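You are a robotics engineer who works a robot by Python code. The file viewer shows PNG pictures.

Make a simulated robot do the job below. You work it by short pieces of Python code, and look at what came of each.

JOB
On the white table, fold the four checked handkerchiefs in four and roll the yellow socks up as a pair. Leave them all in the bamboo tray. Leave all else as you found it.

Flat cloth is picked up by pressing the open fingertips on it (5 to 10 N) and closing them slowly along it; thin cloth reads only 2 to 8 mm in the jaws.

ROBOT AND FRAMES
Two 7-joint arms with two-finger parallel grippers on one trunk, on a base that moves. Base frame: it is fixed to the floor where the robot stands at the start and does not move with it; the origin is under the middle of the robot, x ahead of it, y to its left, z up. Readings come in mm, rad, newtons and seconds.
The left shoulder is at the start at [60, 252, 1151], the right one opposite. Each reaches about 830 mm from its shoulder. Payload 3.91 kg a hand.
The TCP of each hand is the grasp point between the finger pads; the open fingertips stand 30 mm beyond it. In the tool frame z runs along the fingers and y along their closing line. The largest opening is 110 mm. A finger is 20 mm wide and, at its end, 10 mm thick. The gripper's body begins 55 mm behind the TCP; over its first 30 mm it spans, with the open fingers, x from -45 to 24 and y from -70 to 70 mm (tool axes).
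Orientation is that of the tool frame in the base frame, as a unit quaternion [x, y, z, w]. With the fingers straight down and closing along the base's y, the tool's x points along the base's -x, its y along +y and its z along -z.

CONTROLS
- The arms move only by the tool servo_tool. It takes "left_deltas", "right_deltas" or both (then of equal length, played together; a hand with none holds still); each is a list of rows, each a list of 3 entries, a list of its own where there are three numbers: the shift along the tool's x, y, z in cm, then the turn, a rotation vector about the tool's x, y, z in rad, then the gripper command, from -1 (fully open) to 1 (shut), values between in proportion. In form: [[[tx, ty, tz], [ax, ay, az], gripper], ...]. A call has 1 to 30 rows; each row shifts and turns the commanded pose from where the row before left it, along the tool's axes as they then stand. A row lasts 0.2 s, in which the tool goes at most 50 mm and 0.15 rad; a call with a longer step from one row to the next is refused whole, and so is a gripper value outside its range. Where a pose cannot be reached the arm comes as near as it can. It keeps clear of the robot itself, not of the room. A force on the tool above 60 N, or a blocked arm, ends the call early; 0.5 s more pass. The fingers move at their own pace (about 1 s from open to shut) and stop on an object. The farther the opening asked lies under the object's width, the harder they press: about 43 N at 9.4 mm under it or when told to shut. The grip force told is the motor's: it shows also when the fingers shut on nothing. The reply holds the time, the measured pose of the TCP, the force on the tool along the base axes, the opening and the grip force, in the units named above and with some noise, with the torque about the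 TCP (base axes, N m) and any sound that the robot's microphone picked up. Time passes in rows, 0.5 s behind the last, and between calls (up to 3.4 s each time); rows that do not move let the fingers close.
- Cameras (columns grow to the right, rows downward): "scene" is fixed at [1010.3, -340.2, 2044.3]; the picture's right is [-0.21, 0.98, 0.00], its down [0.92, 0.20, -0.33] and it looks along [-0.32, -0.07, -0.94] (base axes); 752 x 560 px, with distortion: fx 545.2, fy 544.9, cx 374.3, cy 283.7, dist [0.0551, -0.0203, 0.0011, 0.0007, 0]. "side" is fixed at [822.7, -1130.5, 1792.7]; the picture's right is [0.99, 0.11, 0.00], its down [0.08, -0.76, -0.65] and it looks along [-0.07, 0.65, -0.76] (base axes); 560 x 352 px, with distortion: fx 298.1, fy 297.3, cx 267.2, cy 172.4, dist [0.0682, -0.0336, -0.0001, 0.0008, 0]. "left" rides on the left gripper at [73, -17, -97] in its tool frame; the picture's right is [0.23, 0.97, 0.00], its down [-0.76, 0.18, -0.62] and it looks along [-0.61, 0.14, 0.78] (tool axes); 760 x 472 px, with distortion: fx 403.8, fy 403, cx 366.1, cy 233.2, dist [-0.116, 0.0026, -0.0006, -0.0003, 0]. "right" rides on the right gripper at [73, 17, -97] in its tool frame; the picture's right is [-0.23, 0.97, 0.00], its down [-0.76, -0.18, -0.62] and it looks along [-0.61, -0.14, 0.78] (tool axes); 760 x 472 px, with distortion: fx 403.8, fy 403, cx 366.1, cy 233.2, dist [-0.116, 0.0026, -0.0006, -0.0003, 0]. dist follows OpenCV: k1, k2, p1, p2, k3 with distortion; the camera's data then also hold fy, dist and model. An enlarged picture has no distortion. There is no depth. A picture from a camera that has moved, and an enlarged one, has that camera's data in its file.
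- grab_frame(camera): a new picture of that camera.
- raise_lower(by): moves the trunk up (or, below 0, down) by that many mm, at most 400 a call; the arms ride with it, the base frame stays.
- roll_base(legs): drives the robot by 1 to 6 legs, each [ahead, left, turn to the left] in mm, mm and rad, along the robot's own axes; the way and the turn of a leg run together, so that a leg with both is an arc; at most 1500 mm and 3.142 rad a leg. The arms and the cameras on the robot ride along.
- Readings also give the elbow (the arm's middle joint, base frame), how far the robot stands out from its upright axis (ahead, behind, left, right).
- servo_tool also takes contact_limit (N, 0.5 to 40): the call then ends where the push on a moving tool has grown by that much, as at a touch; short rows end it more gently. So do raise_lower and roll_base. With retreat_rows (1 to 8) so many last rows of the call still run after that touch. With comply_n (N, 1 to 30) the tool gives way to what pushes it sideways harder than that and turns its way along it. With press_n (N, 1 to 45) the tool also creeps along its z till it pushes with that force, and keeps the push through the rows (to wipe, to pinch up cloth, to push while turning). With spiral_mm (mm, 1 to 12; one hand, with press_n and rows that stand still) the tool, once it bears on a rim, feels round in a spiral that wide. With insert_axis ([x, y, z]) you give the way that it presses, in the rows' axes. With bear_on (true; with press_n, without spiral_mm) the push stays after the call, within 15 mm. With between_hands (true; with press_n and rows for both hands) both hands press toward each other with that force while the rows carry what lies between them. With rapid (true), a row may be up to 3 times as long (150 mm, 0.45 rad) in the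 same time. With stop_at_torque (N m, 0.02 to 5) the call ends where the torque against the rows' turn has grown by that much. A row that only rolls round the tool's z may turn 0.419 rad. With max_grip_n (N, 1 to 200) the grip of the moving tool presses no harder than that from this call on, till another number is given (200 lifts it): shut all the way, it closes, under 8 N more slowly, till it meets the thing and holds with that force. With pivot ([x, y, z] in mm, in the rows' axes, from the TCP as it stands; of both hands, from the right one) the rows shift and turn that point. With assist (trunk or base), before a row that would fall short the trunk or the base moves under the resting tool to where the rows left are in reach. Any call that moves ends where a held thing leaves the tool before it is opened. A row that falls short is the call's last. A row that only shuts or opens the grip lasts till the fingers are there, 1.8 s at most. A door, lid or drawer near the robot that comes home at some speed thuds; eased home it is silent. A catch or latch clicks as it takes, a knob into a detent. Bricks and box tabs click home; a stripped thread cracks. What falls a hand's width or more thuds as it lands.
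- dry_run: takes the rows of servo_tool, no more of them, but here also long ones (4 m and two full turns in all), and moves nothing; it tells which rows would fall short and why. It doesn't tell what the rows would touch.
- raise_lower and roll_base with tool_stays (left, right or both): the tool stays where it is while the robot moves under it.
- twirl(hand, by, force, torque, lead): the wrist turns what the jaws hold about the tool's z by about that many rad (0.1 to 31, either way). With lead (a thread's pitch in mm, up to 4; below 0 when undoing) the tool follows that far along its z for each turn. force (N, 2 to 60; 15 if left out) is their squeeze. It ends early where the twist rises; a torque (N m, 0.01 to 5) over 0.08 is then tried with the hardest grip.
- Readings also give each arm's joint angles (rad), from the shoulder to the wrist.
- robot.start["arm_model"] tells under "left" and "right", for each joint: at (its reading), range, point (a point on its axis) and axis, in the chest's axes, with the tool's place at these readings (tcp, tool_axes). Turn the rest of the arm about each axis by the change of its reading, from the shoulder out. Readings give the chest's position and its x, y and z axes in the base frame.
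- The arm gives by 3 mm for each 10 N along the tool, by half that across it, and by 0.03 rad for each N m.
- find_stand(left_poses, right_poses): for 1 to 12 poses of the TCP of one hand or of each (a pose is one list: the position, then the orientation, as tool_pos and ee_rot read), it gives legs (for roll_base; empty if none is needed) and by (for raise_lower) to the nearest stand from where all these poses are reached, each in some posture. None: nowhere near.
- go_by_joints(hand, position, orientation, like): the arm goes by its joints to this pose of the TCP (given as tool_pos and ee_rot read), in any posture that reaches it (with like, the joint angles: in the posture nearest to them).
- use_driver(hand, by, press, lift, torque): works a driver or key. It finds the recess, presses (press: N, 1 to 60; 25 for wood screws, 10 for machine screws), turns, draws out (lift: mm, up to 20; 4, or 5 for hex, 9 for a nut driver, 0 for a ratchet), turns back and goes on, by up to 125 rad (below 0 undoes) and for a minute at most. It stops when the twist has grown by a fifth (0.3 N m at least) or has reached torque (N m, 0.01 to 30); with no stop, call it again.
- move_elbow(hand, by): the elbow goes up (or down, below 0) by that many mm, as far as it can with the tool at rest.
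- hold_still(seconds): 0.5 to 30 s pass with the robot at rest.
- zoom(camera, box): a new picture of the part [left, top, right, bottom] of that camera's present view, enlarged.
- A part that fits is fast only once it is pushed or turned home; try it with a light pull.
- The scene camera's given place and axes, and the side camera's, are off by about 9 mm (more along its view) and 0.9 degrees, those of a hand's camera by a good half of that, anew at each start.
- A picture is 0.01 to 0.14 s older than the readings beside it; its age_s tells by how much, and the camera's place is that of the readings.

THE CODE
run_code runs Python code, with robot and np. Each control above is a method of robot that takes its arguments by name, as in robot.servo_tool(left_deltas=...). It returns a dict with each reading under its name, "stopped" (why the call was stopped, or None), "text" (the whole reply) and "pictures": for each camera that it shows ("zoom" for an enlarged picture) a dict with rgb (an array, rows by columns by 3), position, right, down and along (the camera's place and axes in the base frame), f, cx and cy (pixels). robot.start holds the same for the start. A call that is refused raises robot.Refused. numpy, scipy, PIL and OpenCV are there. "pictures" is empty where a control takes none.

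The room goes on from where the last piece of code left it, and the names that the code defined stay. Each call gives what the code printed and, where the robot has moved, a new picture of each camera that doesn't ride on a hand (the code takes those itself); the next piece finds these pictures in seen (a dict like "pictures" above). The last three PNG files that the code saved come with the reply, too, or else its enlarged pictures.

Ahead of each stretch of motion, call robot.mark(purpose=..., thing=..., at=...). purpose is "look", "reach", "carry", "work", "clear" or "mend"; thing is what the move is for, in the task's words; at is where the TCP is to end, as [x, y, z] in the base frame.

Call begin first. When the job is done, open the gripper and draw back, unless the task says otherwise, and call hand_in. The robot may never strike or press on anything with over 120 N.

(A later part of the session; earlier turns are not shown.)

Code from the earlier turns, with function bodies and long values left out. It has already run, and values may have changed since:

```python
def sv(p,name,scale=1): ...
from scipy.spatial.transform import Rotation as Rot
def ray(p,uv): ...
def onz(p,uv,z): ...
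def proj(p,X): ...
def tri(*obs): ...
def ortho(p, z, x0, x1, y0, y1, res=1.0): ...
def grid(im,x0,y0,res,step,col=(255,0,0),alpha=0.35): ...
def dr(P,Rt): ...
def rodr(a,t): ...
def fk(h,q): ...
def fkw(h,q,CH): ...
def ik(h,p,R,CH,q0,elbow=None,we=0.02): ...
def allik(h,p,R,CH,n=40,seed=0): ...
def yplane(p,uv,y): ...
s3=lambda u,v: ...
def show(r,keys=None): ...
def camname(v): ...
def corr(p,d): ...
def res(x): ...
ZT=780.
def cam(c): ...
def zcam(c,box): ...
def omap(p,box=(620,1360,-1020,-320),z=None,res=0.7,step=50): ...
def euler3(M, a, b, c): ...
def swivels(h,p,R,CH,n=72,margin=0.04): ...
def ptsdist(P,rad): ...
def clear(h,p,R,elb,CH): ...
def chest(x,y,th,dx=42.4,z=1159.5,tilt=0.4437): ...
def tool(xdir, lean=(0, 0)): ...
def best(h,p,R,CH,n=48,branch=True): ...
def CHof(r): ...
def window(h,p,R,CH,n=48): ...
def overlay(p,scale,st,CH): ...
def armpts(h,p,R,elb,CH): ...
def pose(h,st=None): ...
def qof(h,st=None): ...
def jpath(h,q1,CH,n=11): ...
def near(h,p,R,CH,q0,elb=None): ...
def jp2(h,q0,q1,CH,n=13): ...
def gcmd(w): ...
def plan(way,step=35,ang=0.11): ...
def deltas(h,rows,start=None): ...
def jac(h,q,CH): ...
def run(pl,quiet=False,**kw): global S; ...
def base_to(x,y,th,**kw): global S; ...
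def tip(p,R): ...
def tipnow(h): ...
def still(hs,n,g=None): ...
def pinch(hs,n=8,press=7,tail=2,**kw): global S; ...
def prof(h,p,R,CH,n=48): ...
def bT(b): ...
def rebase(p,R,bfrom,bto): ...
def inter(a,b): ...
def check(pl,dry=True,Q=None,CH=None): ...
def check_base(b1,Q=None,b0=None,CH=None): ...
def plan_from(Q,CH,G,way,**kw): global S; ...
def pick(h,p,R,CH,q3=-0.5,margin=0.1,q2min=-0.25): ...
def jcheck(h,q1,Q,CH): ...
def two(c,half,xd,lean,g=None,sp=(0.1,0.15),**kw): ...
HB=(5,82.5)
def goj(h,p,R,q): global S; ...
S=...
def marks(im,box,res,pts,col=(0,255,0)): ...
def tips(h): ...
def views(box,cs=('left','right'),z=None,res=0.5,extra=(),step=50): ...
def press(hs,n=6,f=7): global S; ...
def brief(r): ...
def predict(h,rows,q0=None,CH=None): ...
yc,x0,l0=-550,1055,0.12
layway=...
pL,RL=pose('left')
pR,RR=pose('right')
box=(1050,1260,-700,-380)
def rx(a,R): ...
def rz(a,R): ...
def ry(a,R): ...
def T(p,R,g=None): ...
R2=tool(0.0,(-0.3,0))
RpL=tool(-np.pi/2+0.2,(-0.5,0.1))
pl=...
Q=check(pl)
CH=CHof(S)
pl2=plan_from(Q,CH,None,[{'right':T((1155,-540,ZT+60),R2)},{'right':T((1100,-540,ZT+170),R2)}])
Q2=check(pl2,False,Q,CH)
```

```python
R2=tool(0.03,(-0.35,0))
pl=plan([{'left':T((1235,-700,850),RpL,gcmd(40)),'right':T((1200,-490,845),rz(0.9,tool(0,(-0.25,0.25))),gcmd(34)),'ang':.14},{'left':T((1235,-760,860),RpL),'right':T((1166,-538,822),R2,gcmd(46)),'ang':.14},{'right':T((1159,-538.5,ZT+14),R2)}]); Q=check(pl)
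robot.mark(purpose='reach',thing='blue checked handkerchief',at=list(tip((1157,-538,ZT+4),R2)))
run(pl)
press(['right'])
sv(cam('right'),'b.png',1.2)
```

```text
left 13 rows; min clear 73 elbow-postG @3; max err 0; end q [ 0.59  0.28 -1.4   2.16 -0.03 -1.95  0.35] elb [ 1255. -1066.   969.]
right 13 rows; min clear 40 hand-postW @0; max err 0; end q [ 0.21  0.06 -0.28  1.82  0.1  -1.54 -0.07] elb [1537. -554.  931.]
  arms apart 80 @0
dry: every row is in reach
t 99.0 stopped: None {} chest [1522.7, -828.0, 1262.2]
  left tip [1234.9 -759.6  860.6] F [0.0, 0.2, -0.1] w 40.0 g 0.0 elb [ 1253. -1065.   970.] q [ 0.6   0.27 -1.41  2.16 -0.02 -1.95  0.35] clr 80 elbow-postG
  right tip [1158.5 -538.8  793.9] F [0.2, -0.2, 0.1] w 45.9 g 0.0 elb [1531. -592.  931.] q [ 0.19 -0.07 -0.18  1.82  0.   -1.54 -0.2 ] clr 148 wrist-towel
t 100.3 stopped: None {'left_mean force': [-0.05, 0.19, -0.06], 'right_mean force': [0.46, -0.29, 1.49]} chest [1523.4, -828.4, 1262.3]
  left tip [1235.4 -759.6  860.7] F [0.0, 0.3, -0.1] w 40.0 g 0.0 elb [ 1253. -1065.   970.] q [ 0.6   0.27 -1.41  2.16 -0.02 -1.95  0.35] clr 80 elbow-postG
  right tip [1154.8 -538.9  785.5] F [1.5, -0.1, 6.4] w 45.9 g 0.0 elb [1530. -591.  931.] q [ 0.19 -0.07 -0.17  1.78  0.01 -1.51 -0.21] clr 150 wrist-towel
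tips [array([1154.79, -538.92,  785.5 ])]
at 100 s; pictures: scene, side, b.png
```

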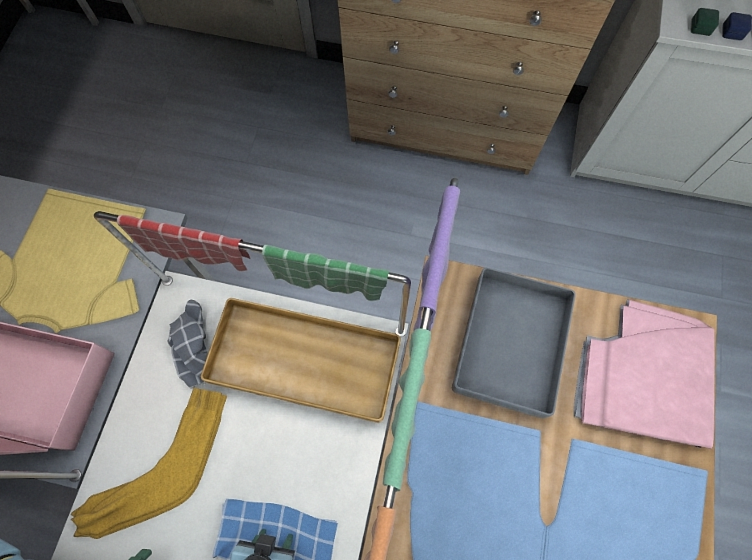

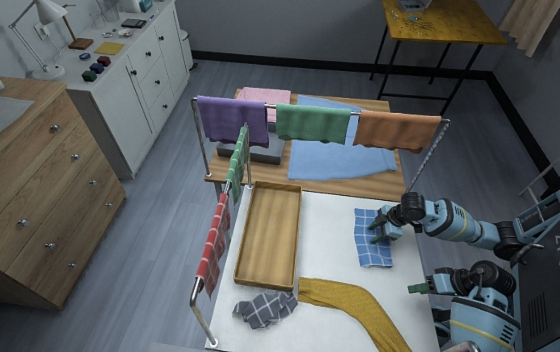

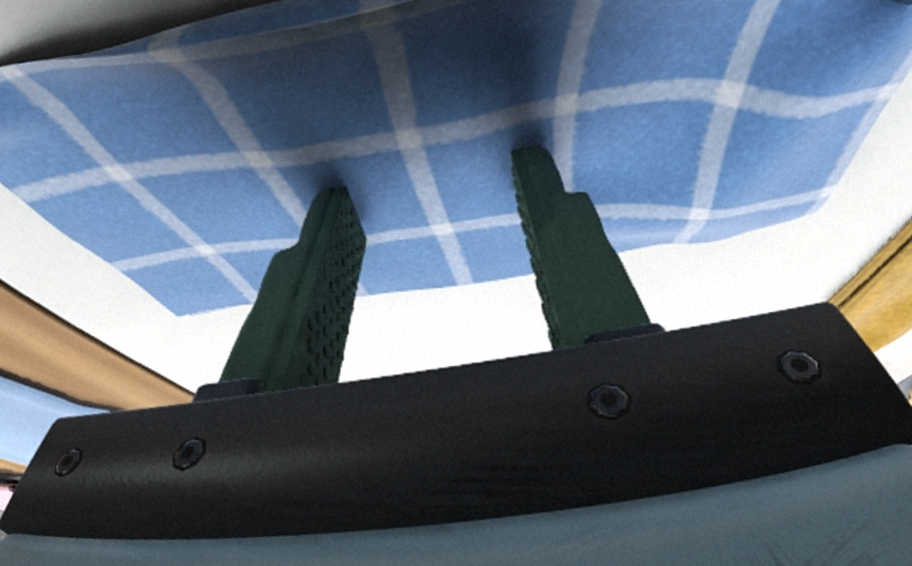

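```python
robot.mark(purpose='work',thing='blue checked handkerchief',at=list(pose('right')[0]))
pinch(['right'],n=4,tail=1)
sv(cam('right'),'b.png',1.2); sv(cam('left'),'c.png',1.2); sv(zcam('side',[340,195,410,280]),'a.png',2)
```

```text
t 111.9 stopped: None {'left_mean force': [-0.06, 0.15, -0.06], 'right_mean force': [0.4, -1.06, 7.28]} chest [1523.1, -828.4, 1262.2]
  left tip [1235.1 -759.7  860.7] F [-0.1, 0.1, -0.1] w 40.0 g 0.1 elb [ 1253. -1065.   970.] q [ 0.6   0.27 -1.41  2.16 -0.02 -1.95  0.35] clr 80 elbow-postG
  right tip [1153.6 -539.   785.5] F [0.3, -0.3, 7.4] w 3.3 g 11.0 elb [1529. -591.  931.] q [ 0.19 -0.07 -0.17  1.78  0.01 -1.51 -0.2 ] clr 150 wrist-towel
at 112 s; pictures: scene, side, b.png, c.png, a.png
```

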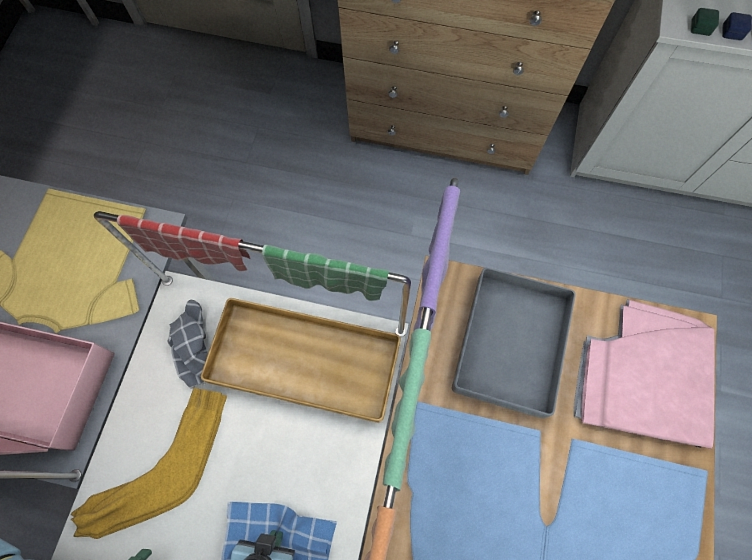

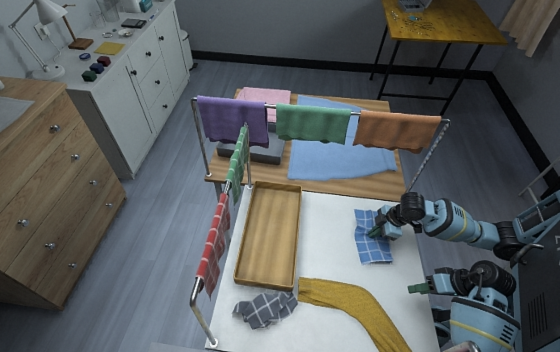

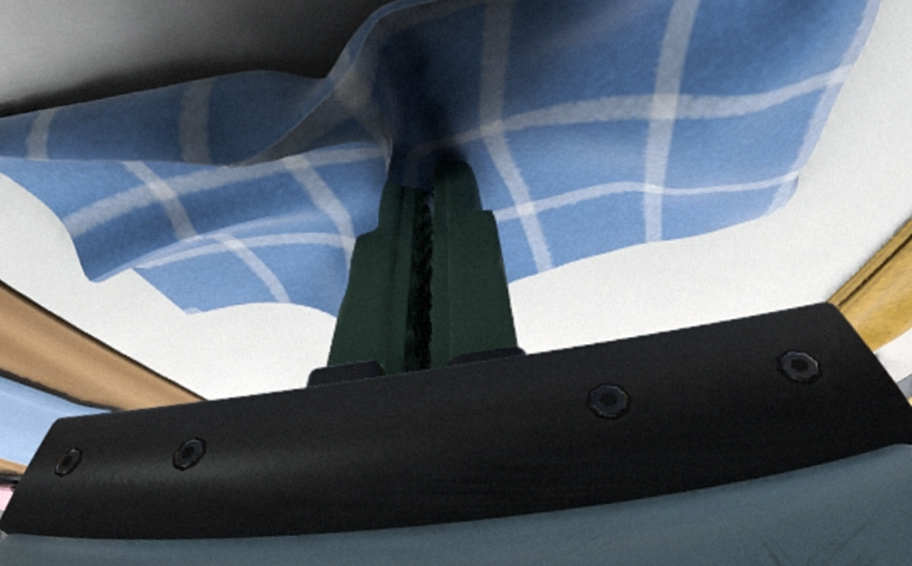

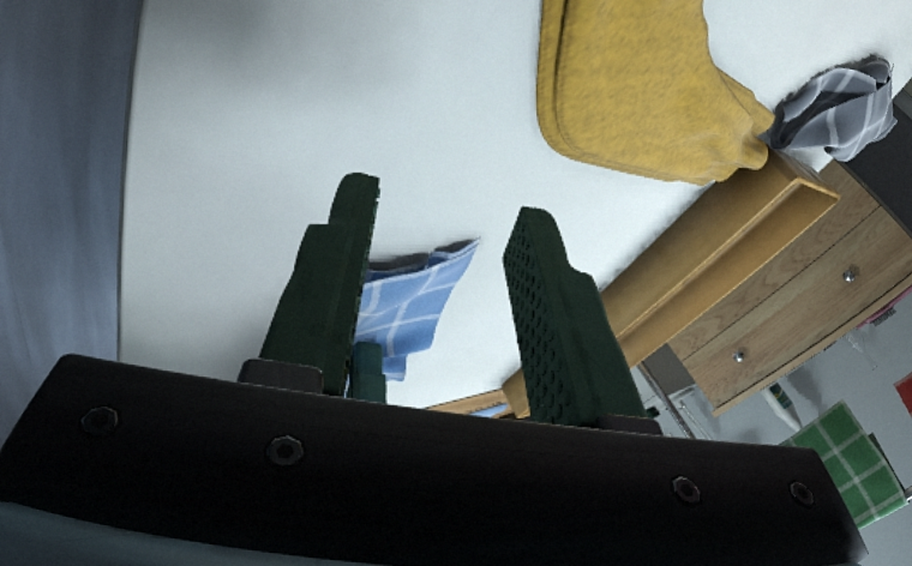

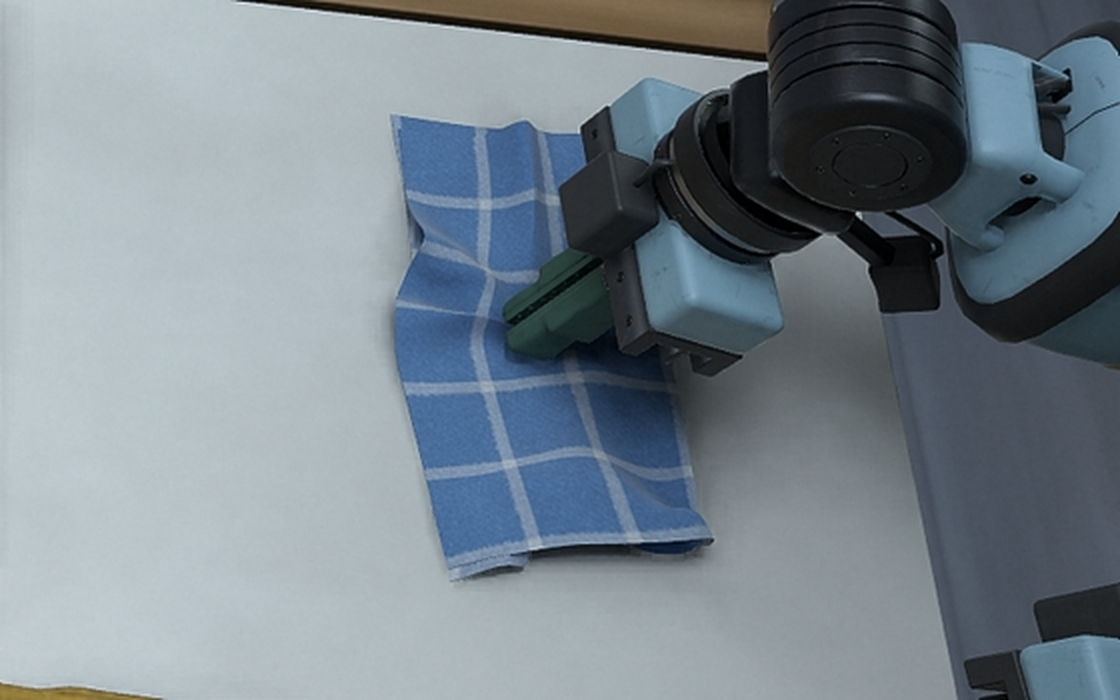

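```python
t0=tipnow('right')
pl=plan([{'right':T(t0+[0,0,50],R2),'step':17},{'right':T(t0+[-15,-5,105],R2),'step':20},{'right':T((1100,-550,ZT+165),R2),'step':25}]); check(pl,False)
robot.mark(purpose='work',thing='blue checked handkerchief',at=list(tip((1100,-550,ZT+165),R2)))
run(pl)
sv(cam('right'),'b.png',1.2); sv(cam('left'),'c.png',1.2); sv(zcam('side',[320,170,410,270]),'a.png',2)
```

```text
right 9 rows; min clear 123 hand-towel @7; max err 0; end q [ 0.55 -0.05 -0.28  1.88  0.1  -1.94 -0.03] elb [1427. -553.  969.]
  arms apart 111 @0
t 114.2 stopped: None {} chest [1522.8, -828.0, 1262.2]
  left tip [1234.7 -759.5  860.1] F [0.0, -0.2, -0.1] w 40.0 g 0.1 elb [ 1253. -1065.   970.] q [ 0.6   0.27 -1.41  2.16 -0.02 -1.95  0.35] clr 80 elbow-postG
  right tip [1100.1 -550.4  941.3] F [0.1, -0.4, -0.2] w 1.9 g 5.6 elb [1425. -585.  968.] q [ 0.52 -0.15 -0.2   1.87 -0.02 -1.94 -0.15] clr 124 hand-towel
at 115 s; pictures: scene, side, b.png, c.png, a.png
```

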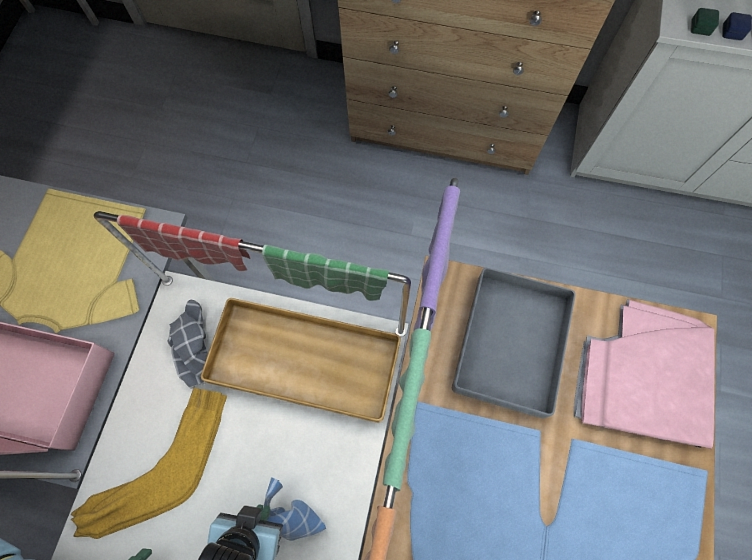

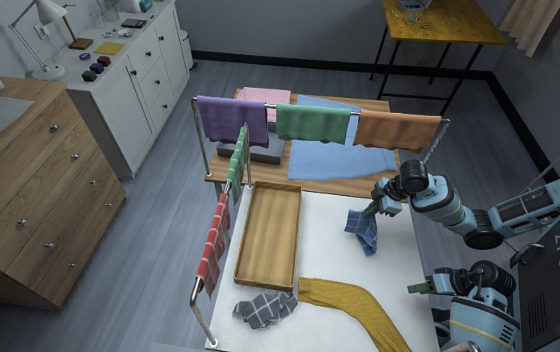

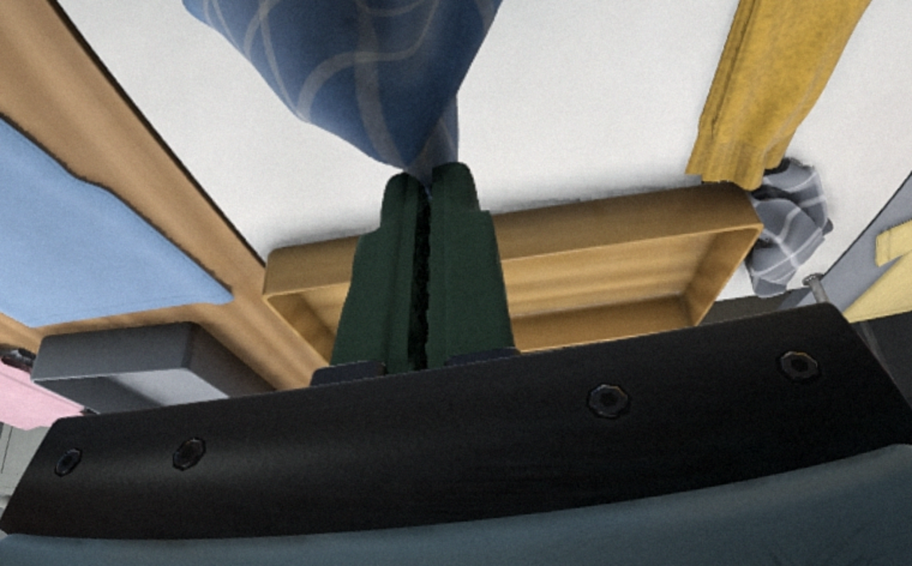

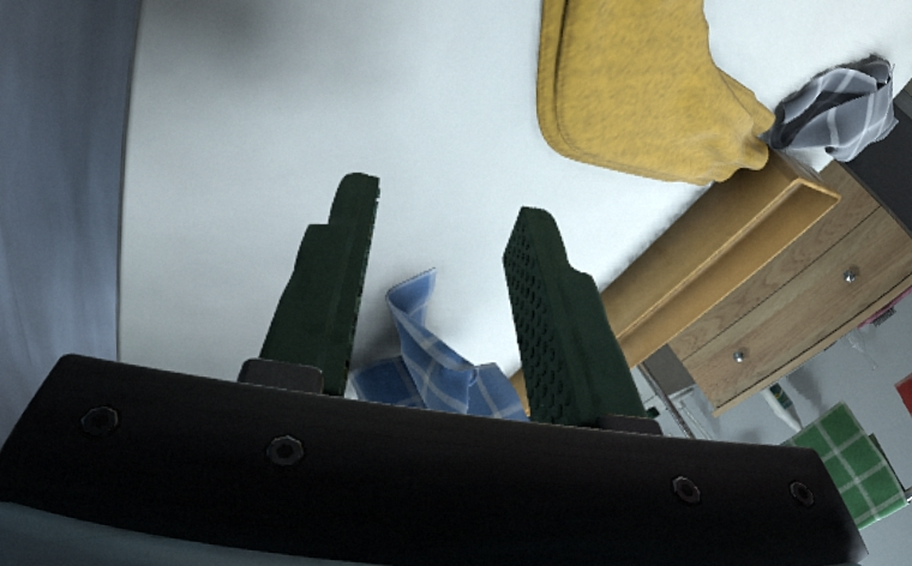

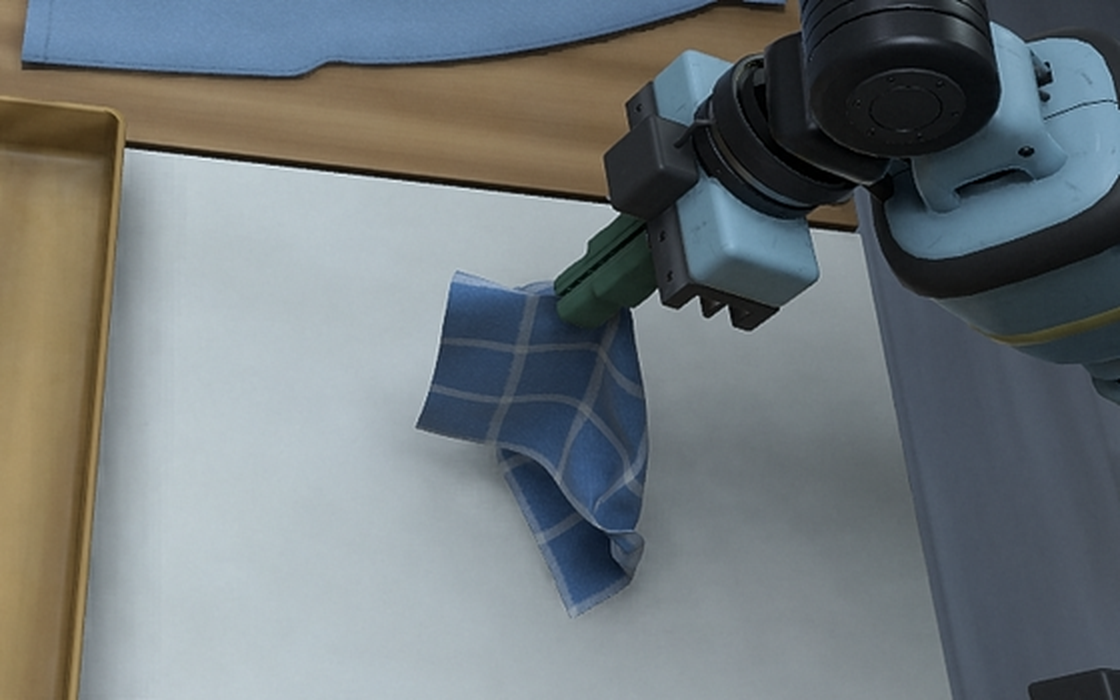

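```python
sv(zcam('scene',[230,460,350,560]),'a.png',1.4); sv(zcam('left',[250,190,470,370]),'b.png',1.4)
box=(1000,1300,-700,-380)
sv(np.hstack([omap(zcam('side',[320,170,410,270]),box,res=0.5),omap(zcam('scene',[200,440,370,560]),box,res=0.5)]),'c.png')
```

```text
at 115 s; pictures: a.png, b.png, c.png
```

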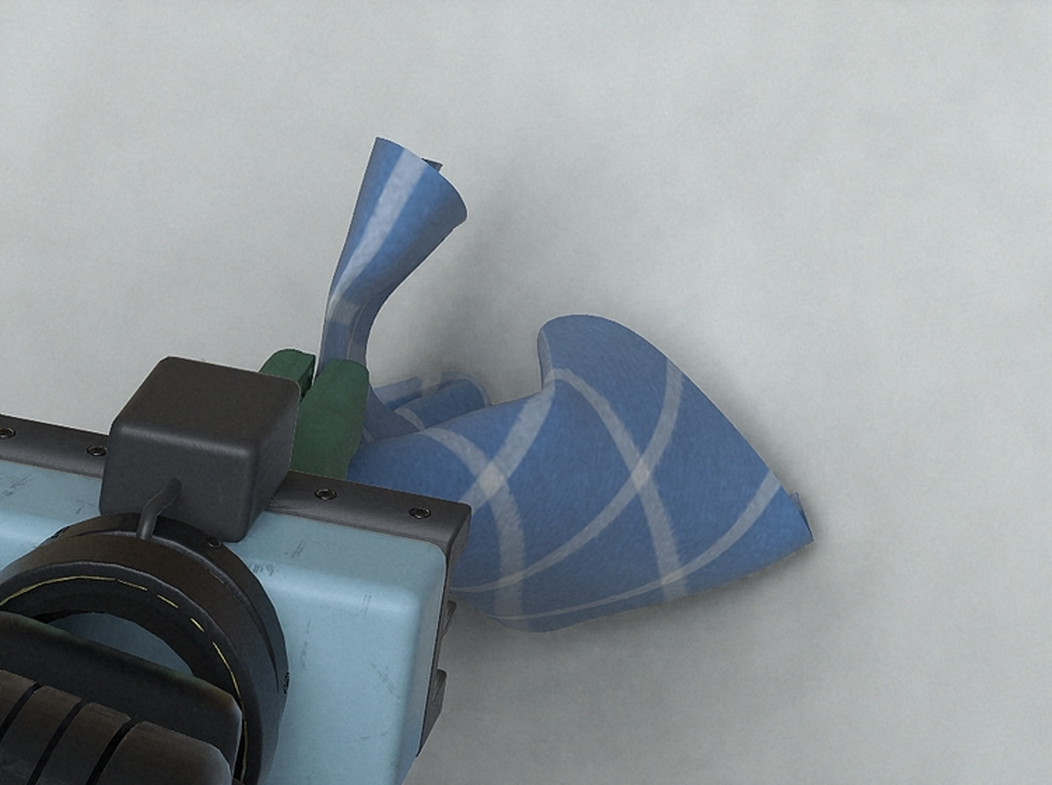

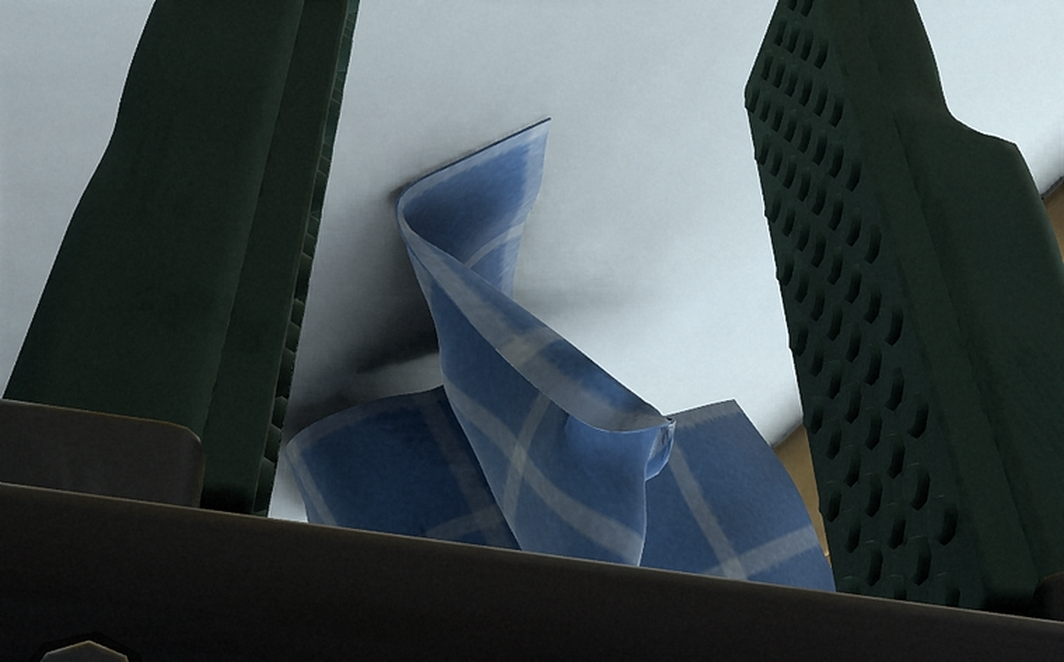

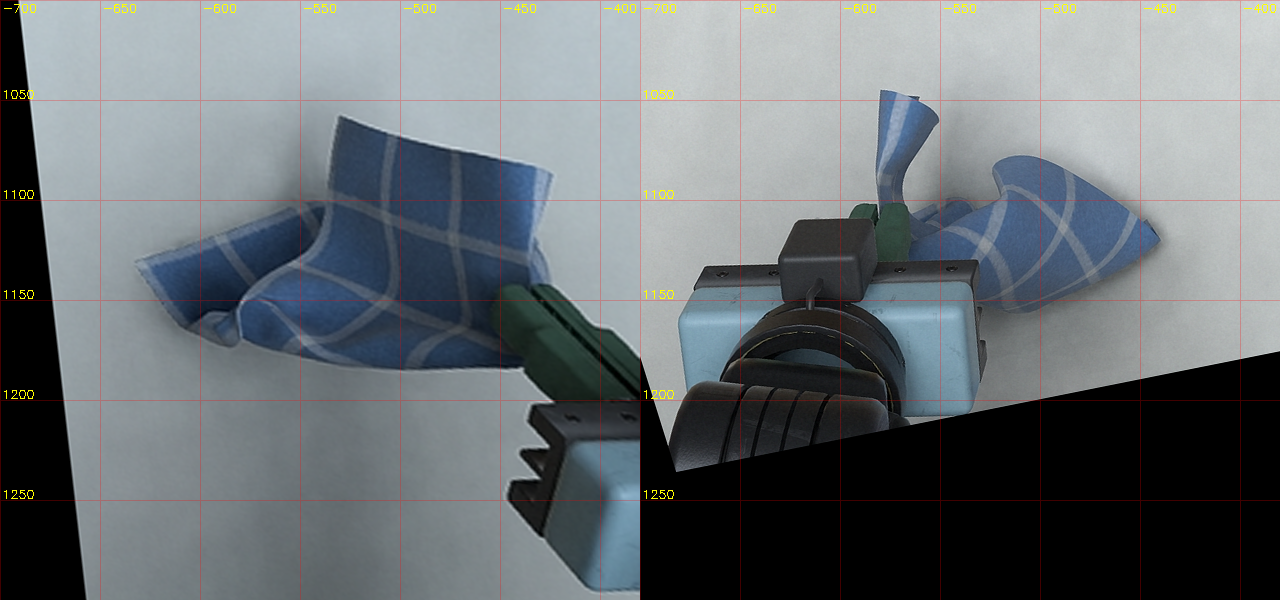

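```python
pl=plan([{'right':T((1160,-545,920),R2),'step':20},{'right':T((1220,-540,865),R2),'step':20},{'right':T((1270,-535,812),R2),'step':20},{'right':T((1280,-535,797),R2),'step':20}]); check(pl,False)
robot.mark(purpose='mend',thing='blue checked handkerchief',at=list(tip((1280,-535,797),R2)))
run(pl)
sv(cam('right'),'b.png',1.2); sv(cam('left'),'c.png',1.2); sv(zcam('side',[330,180,430,280]),'a.png',2)
```

```text
right 14 rows; min clear 114 hand-postW @13; max err 0; end q [-0.13  0.19 -0.22  2.18  0.14 -1.53 -0.07] elb [1658. -550.  935.]
  arms apart 108 @12
t 118.4 stopped: None {} chest [1523.2, -828.2, 1262.4]
  left tip [1234.8 -759.6  860.1] F [-0.1, 0.1, 0.0] w 40.0 g 0.1 elb [ 1253. -1065.   970.] q [ 0.59  0.28 -1.41  2.15 -0.02 -1.95  0.35] clr 80 elbow-postG
  right tip [1279.5 -533.4  797.3] F [0.2, -0.3, 0.3] w 1.9 g 5.0 elb [1649. -600.  932.] q [-0.15  0.03 -0.12  2.18  0.07 -1.55 -0.24] clr 113 hand-postW
at 118 s; pictures: scene, side, b.png, c.png, a.png
```

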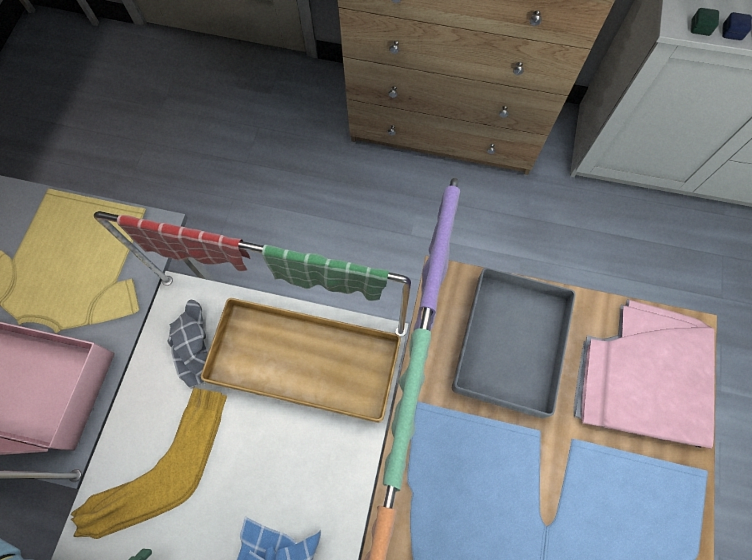

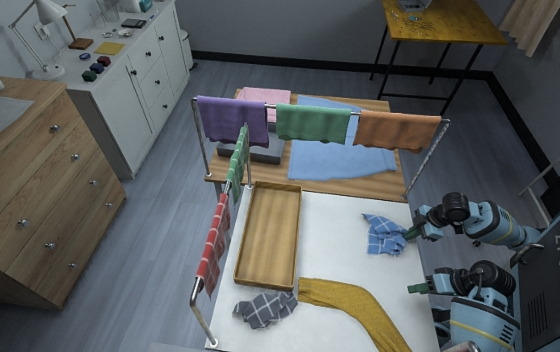

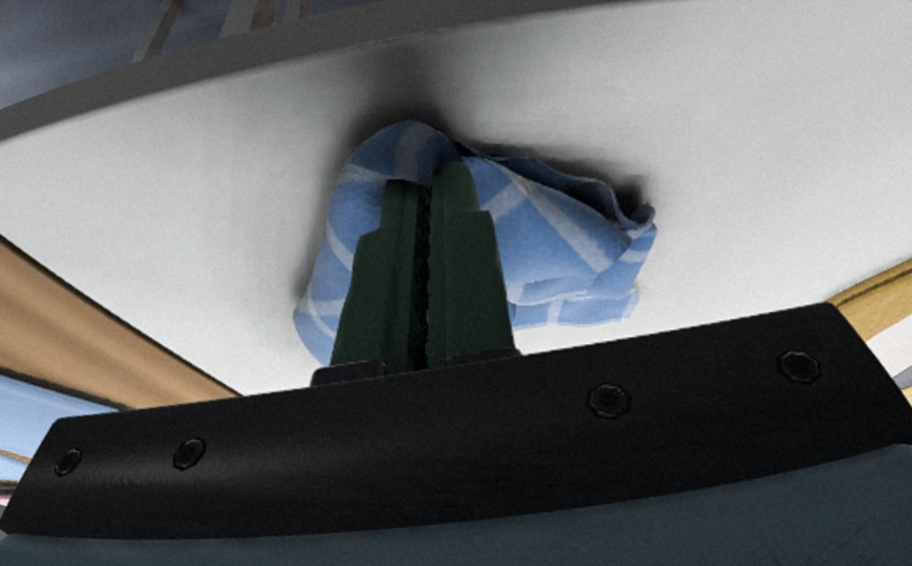

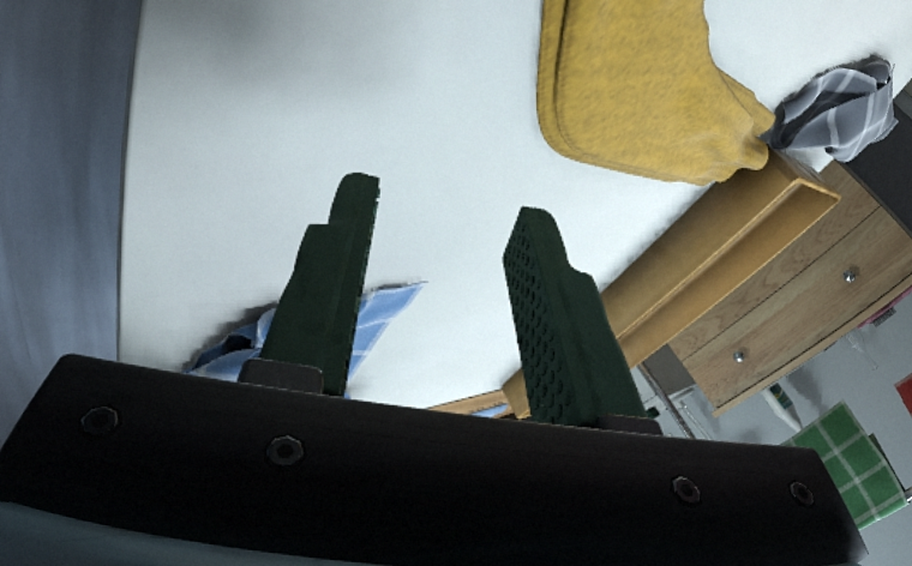

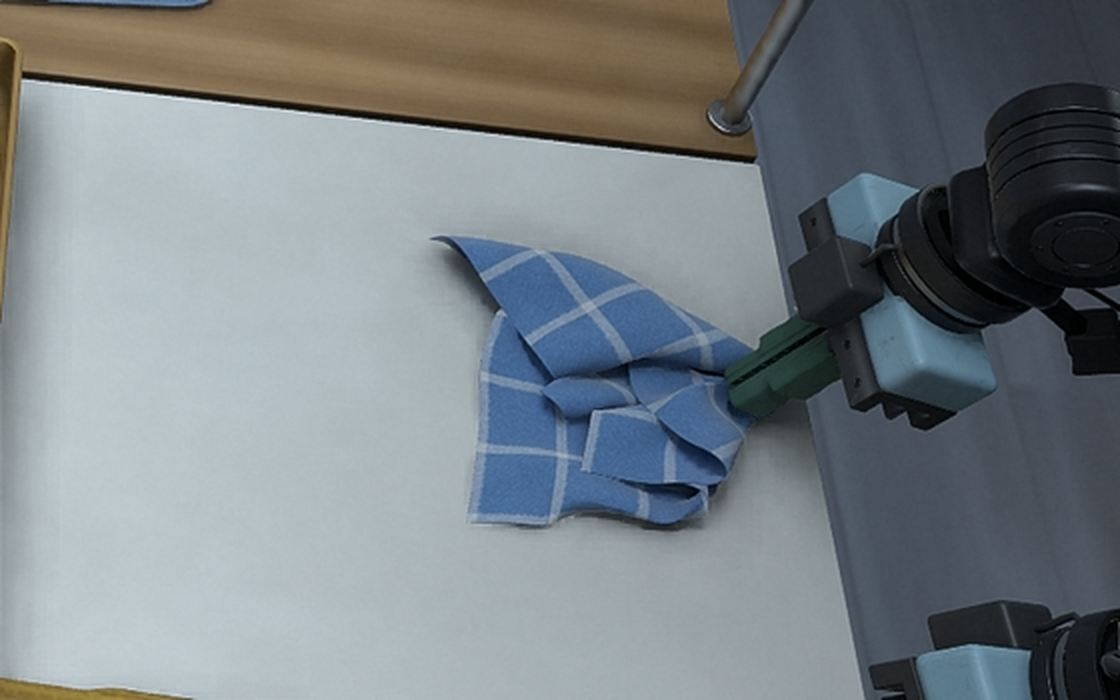

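```python
sv(zcam('scene',[235,500,335,560]),'a.png',1.4); sv(zcam('side',[355,205,415,262]),'b.png',2)
box=(1080,1320,-660,-400)
sv(np.hstack([omap(zcam('side',[345,195,425,270]),box,res=0.4,step=20),omap(zcam('scene',[220,490,350,560]),box,res=0.4,step=20)]),'c.png')
```

```text
at 118 s; pictures: a.png, b.png, c.png
```

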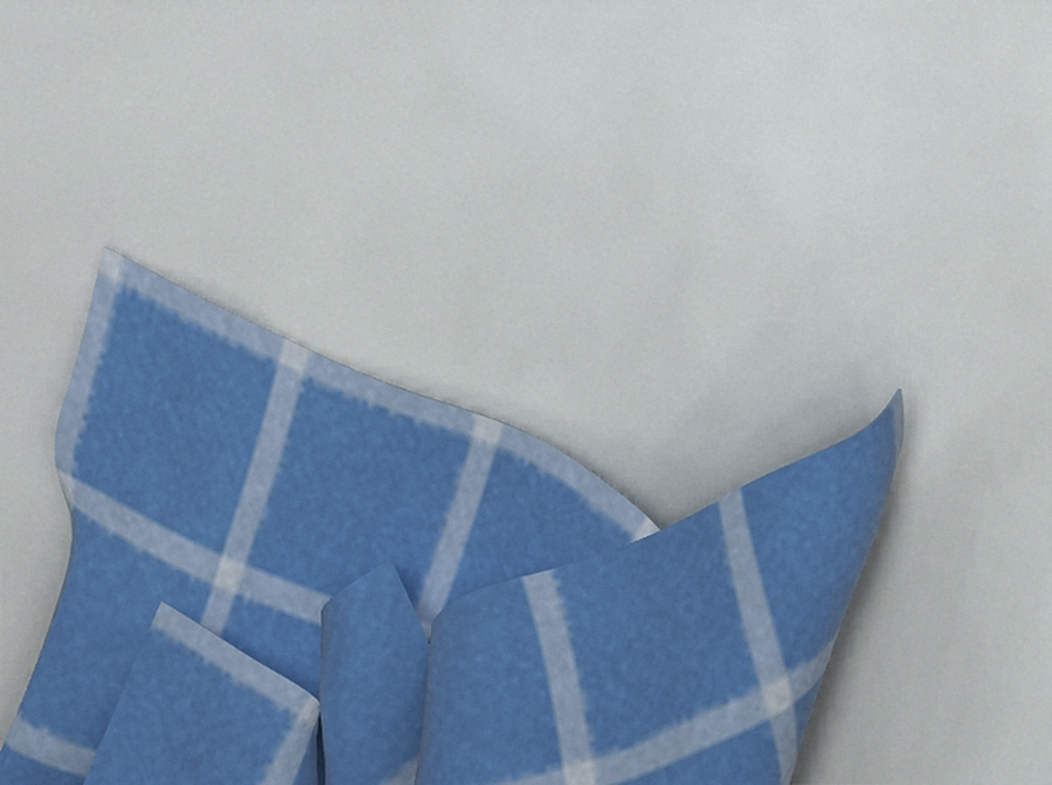

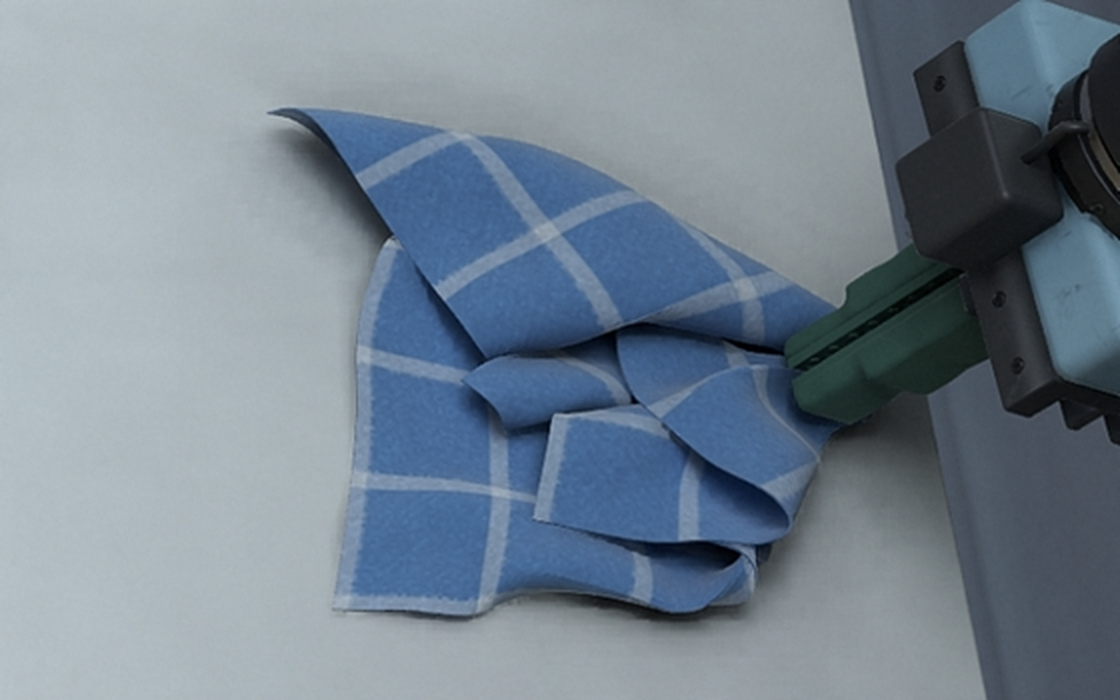

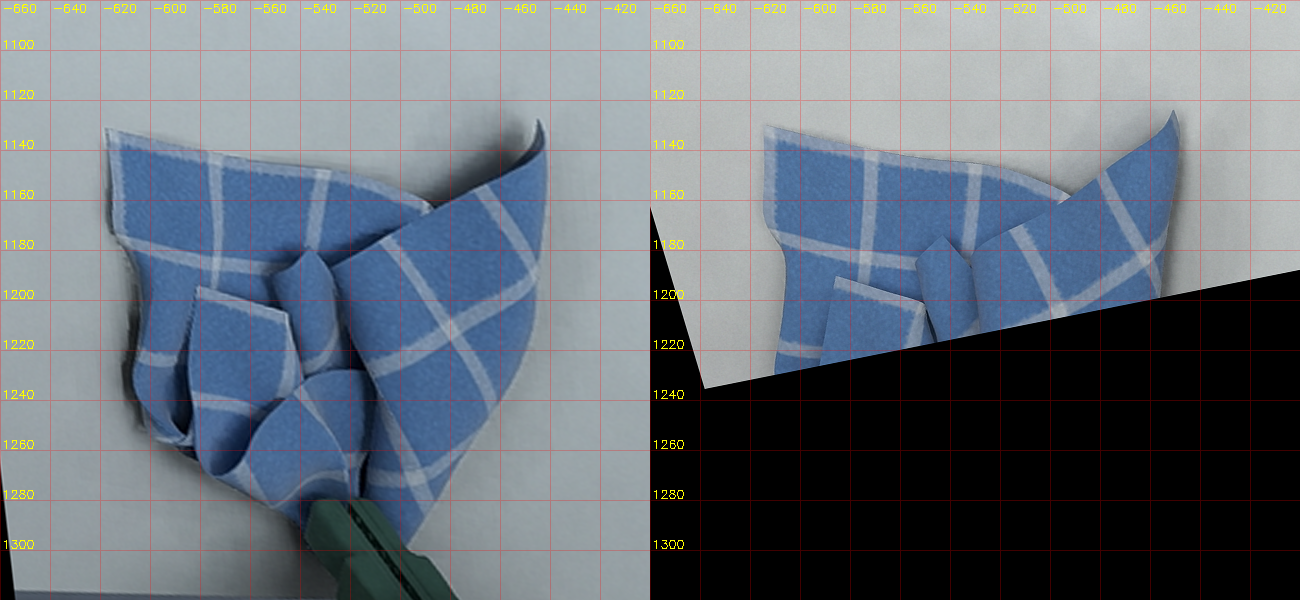

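```python
t0=tipnow('right')
RA=tool(-np.pi/2-0.1,(0,0.12)); RB=tool(-0.25,(-0.25,0.06))
way=[{'right':T(t0+[0,0,3],R2,gcmd(24)),'n':1},{'right':T(t0+[0,0,45],R2),'n':2},
 {'right':T((1165,-467,830),RB,gcmd(44)),'left':T((1170,-640,830),RA,gcmd(28))},
 {'right':T((1151,-463,ZT+12),RB),'left':T((1155,-599,ZT+11),RA),'step':22}]
pl=plan(way); Q=check(pl)
```

```text
left 12 rows; min clear 32 elbow-postG @8; max err 0; end q [ 0.85 -0.1  -1.13  1.17  0.63 -1.49 -0.27] elb [1225. -926. 1024.]
right 12 rows; min clear 82 wrist-towel @8; max err 0; end q [ 0.33  0.07 -0.15  1.68  0.09 -1.61  0.07] elb [1503. -534.  941.]
  arms apart 33 @11
dry: every row is in reach
at 118 s; pictures: scene, side
```

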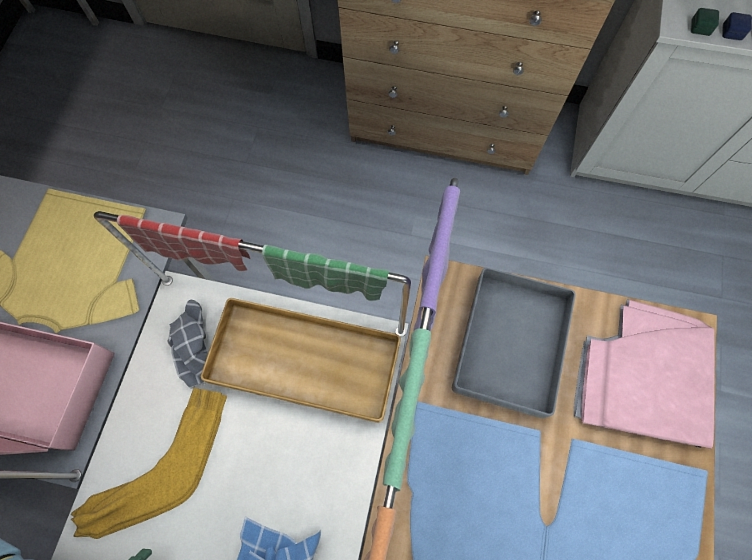

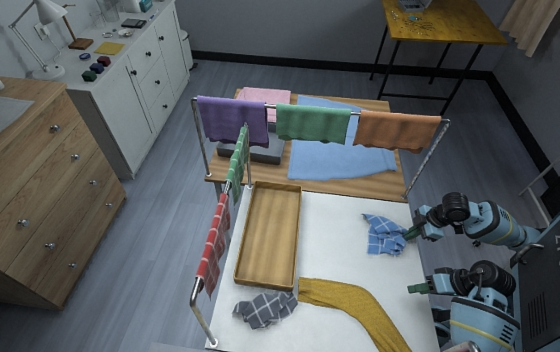

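```python
def ltool(xdir,k): return tool(xdir,(-k*np.cos(xdir),-k*np.sin(xdir)))
RA=ltool(-np.pi/2-0.1,0.12); RB=ltool(-0.33,0.2)
way=[{'right':T(t0+[0,0,3],R2,gcmd(24)),'n':1},{'right':T(t0+[0,0,45],R2),'n':2},
 {'right':T((1160,-467,830),RB,gcmd(44)),'left':T((1170,-640,830),RA,gcmd(28))},
 {'right':T((1149,-463,ZT+14),RB),'left':T((1155,-599,ZT+11),RA),'step':22}]
pl=plan(way); Q=check(pl,False)
robot.mark(purpose='mend',thing='blue checked handkerchief, two corners',at=list(tip((1149,-463,ZT+14),RB)))
run(pl)
sv(np.hstack(views((1080,1320,-660,-400),res=0.4,step=20)),'a.png'); sv(cam('right'),'b.png',1.2); sv(cam('left'),'c.png',1.2)
```

```text
left 12 rows; min clear 32 elbow-postG @8; max err 0; end q [ 0.85 -0.1  -1.13  1.16  0.64 -1.49 -0.28] elb [1225. -925. 1024.]
right 12 rows; min clear 83 wrist-towel @8; max err 0; end q [ 0.37  0.04 -0.14  1.63  0.05 -1.68  0.13] elb [1487. -538.  945.]
  arms apart 30 @11
t 121.3 stopped: None {} chest [1522.6, -828.0, 1262.1]
  left tip [1154.8 -599.4  791.4] F [0.0, 0.1, -0.2] w 27.0 g 0.0 elb [1225. -925. 1023.] q [ 0.85 -0.1  -1.12  1.17  0.64 -1.5  -0.28] clr 63 elbow-postG
  right tip [1148.9 -463.   794.5] F [0.2, -0.4, 0.3] w 44.0 g 0.0 elb [1477. -572.  945.] q [ 0.36 -0.08 -0.02  1.64 -0.08 -1.68 -0.  ] clr 87 wrist-towel
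at 121 s; pictures: scene, side, a.png, b.png, c.png
```

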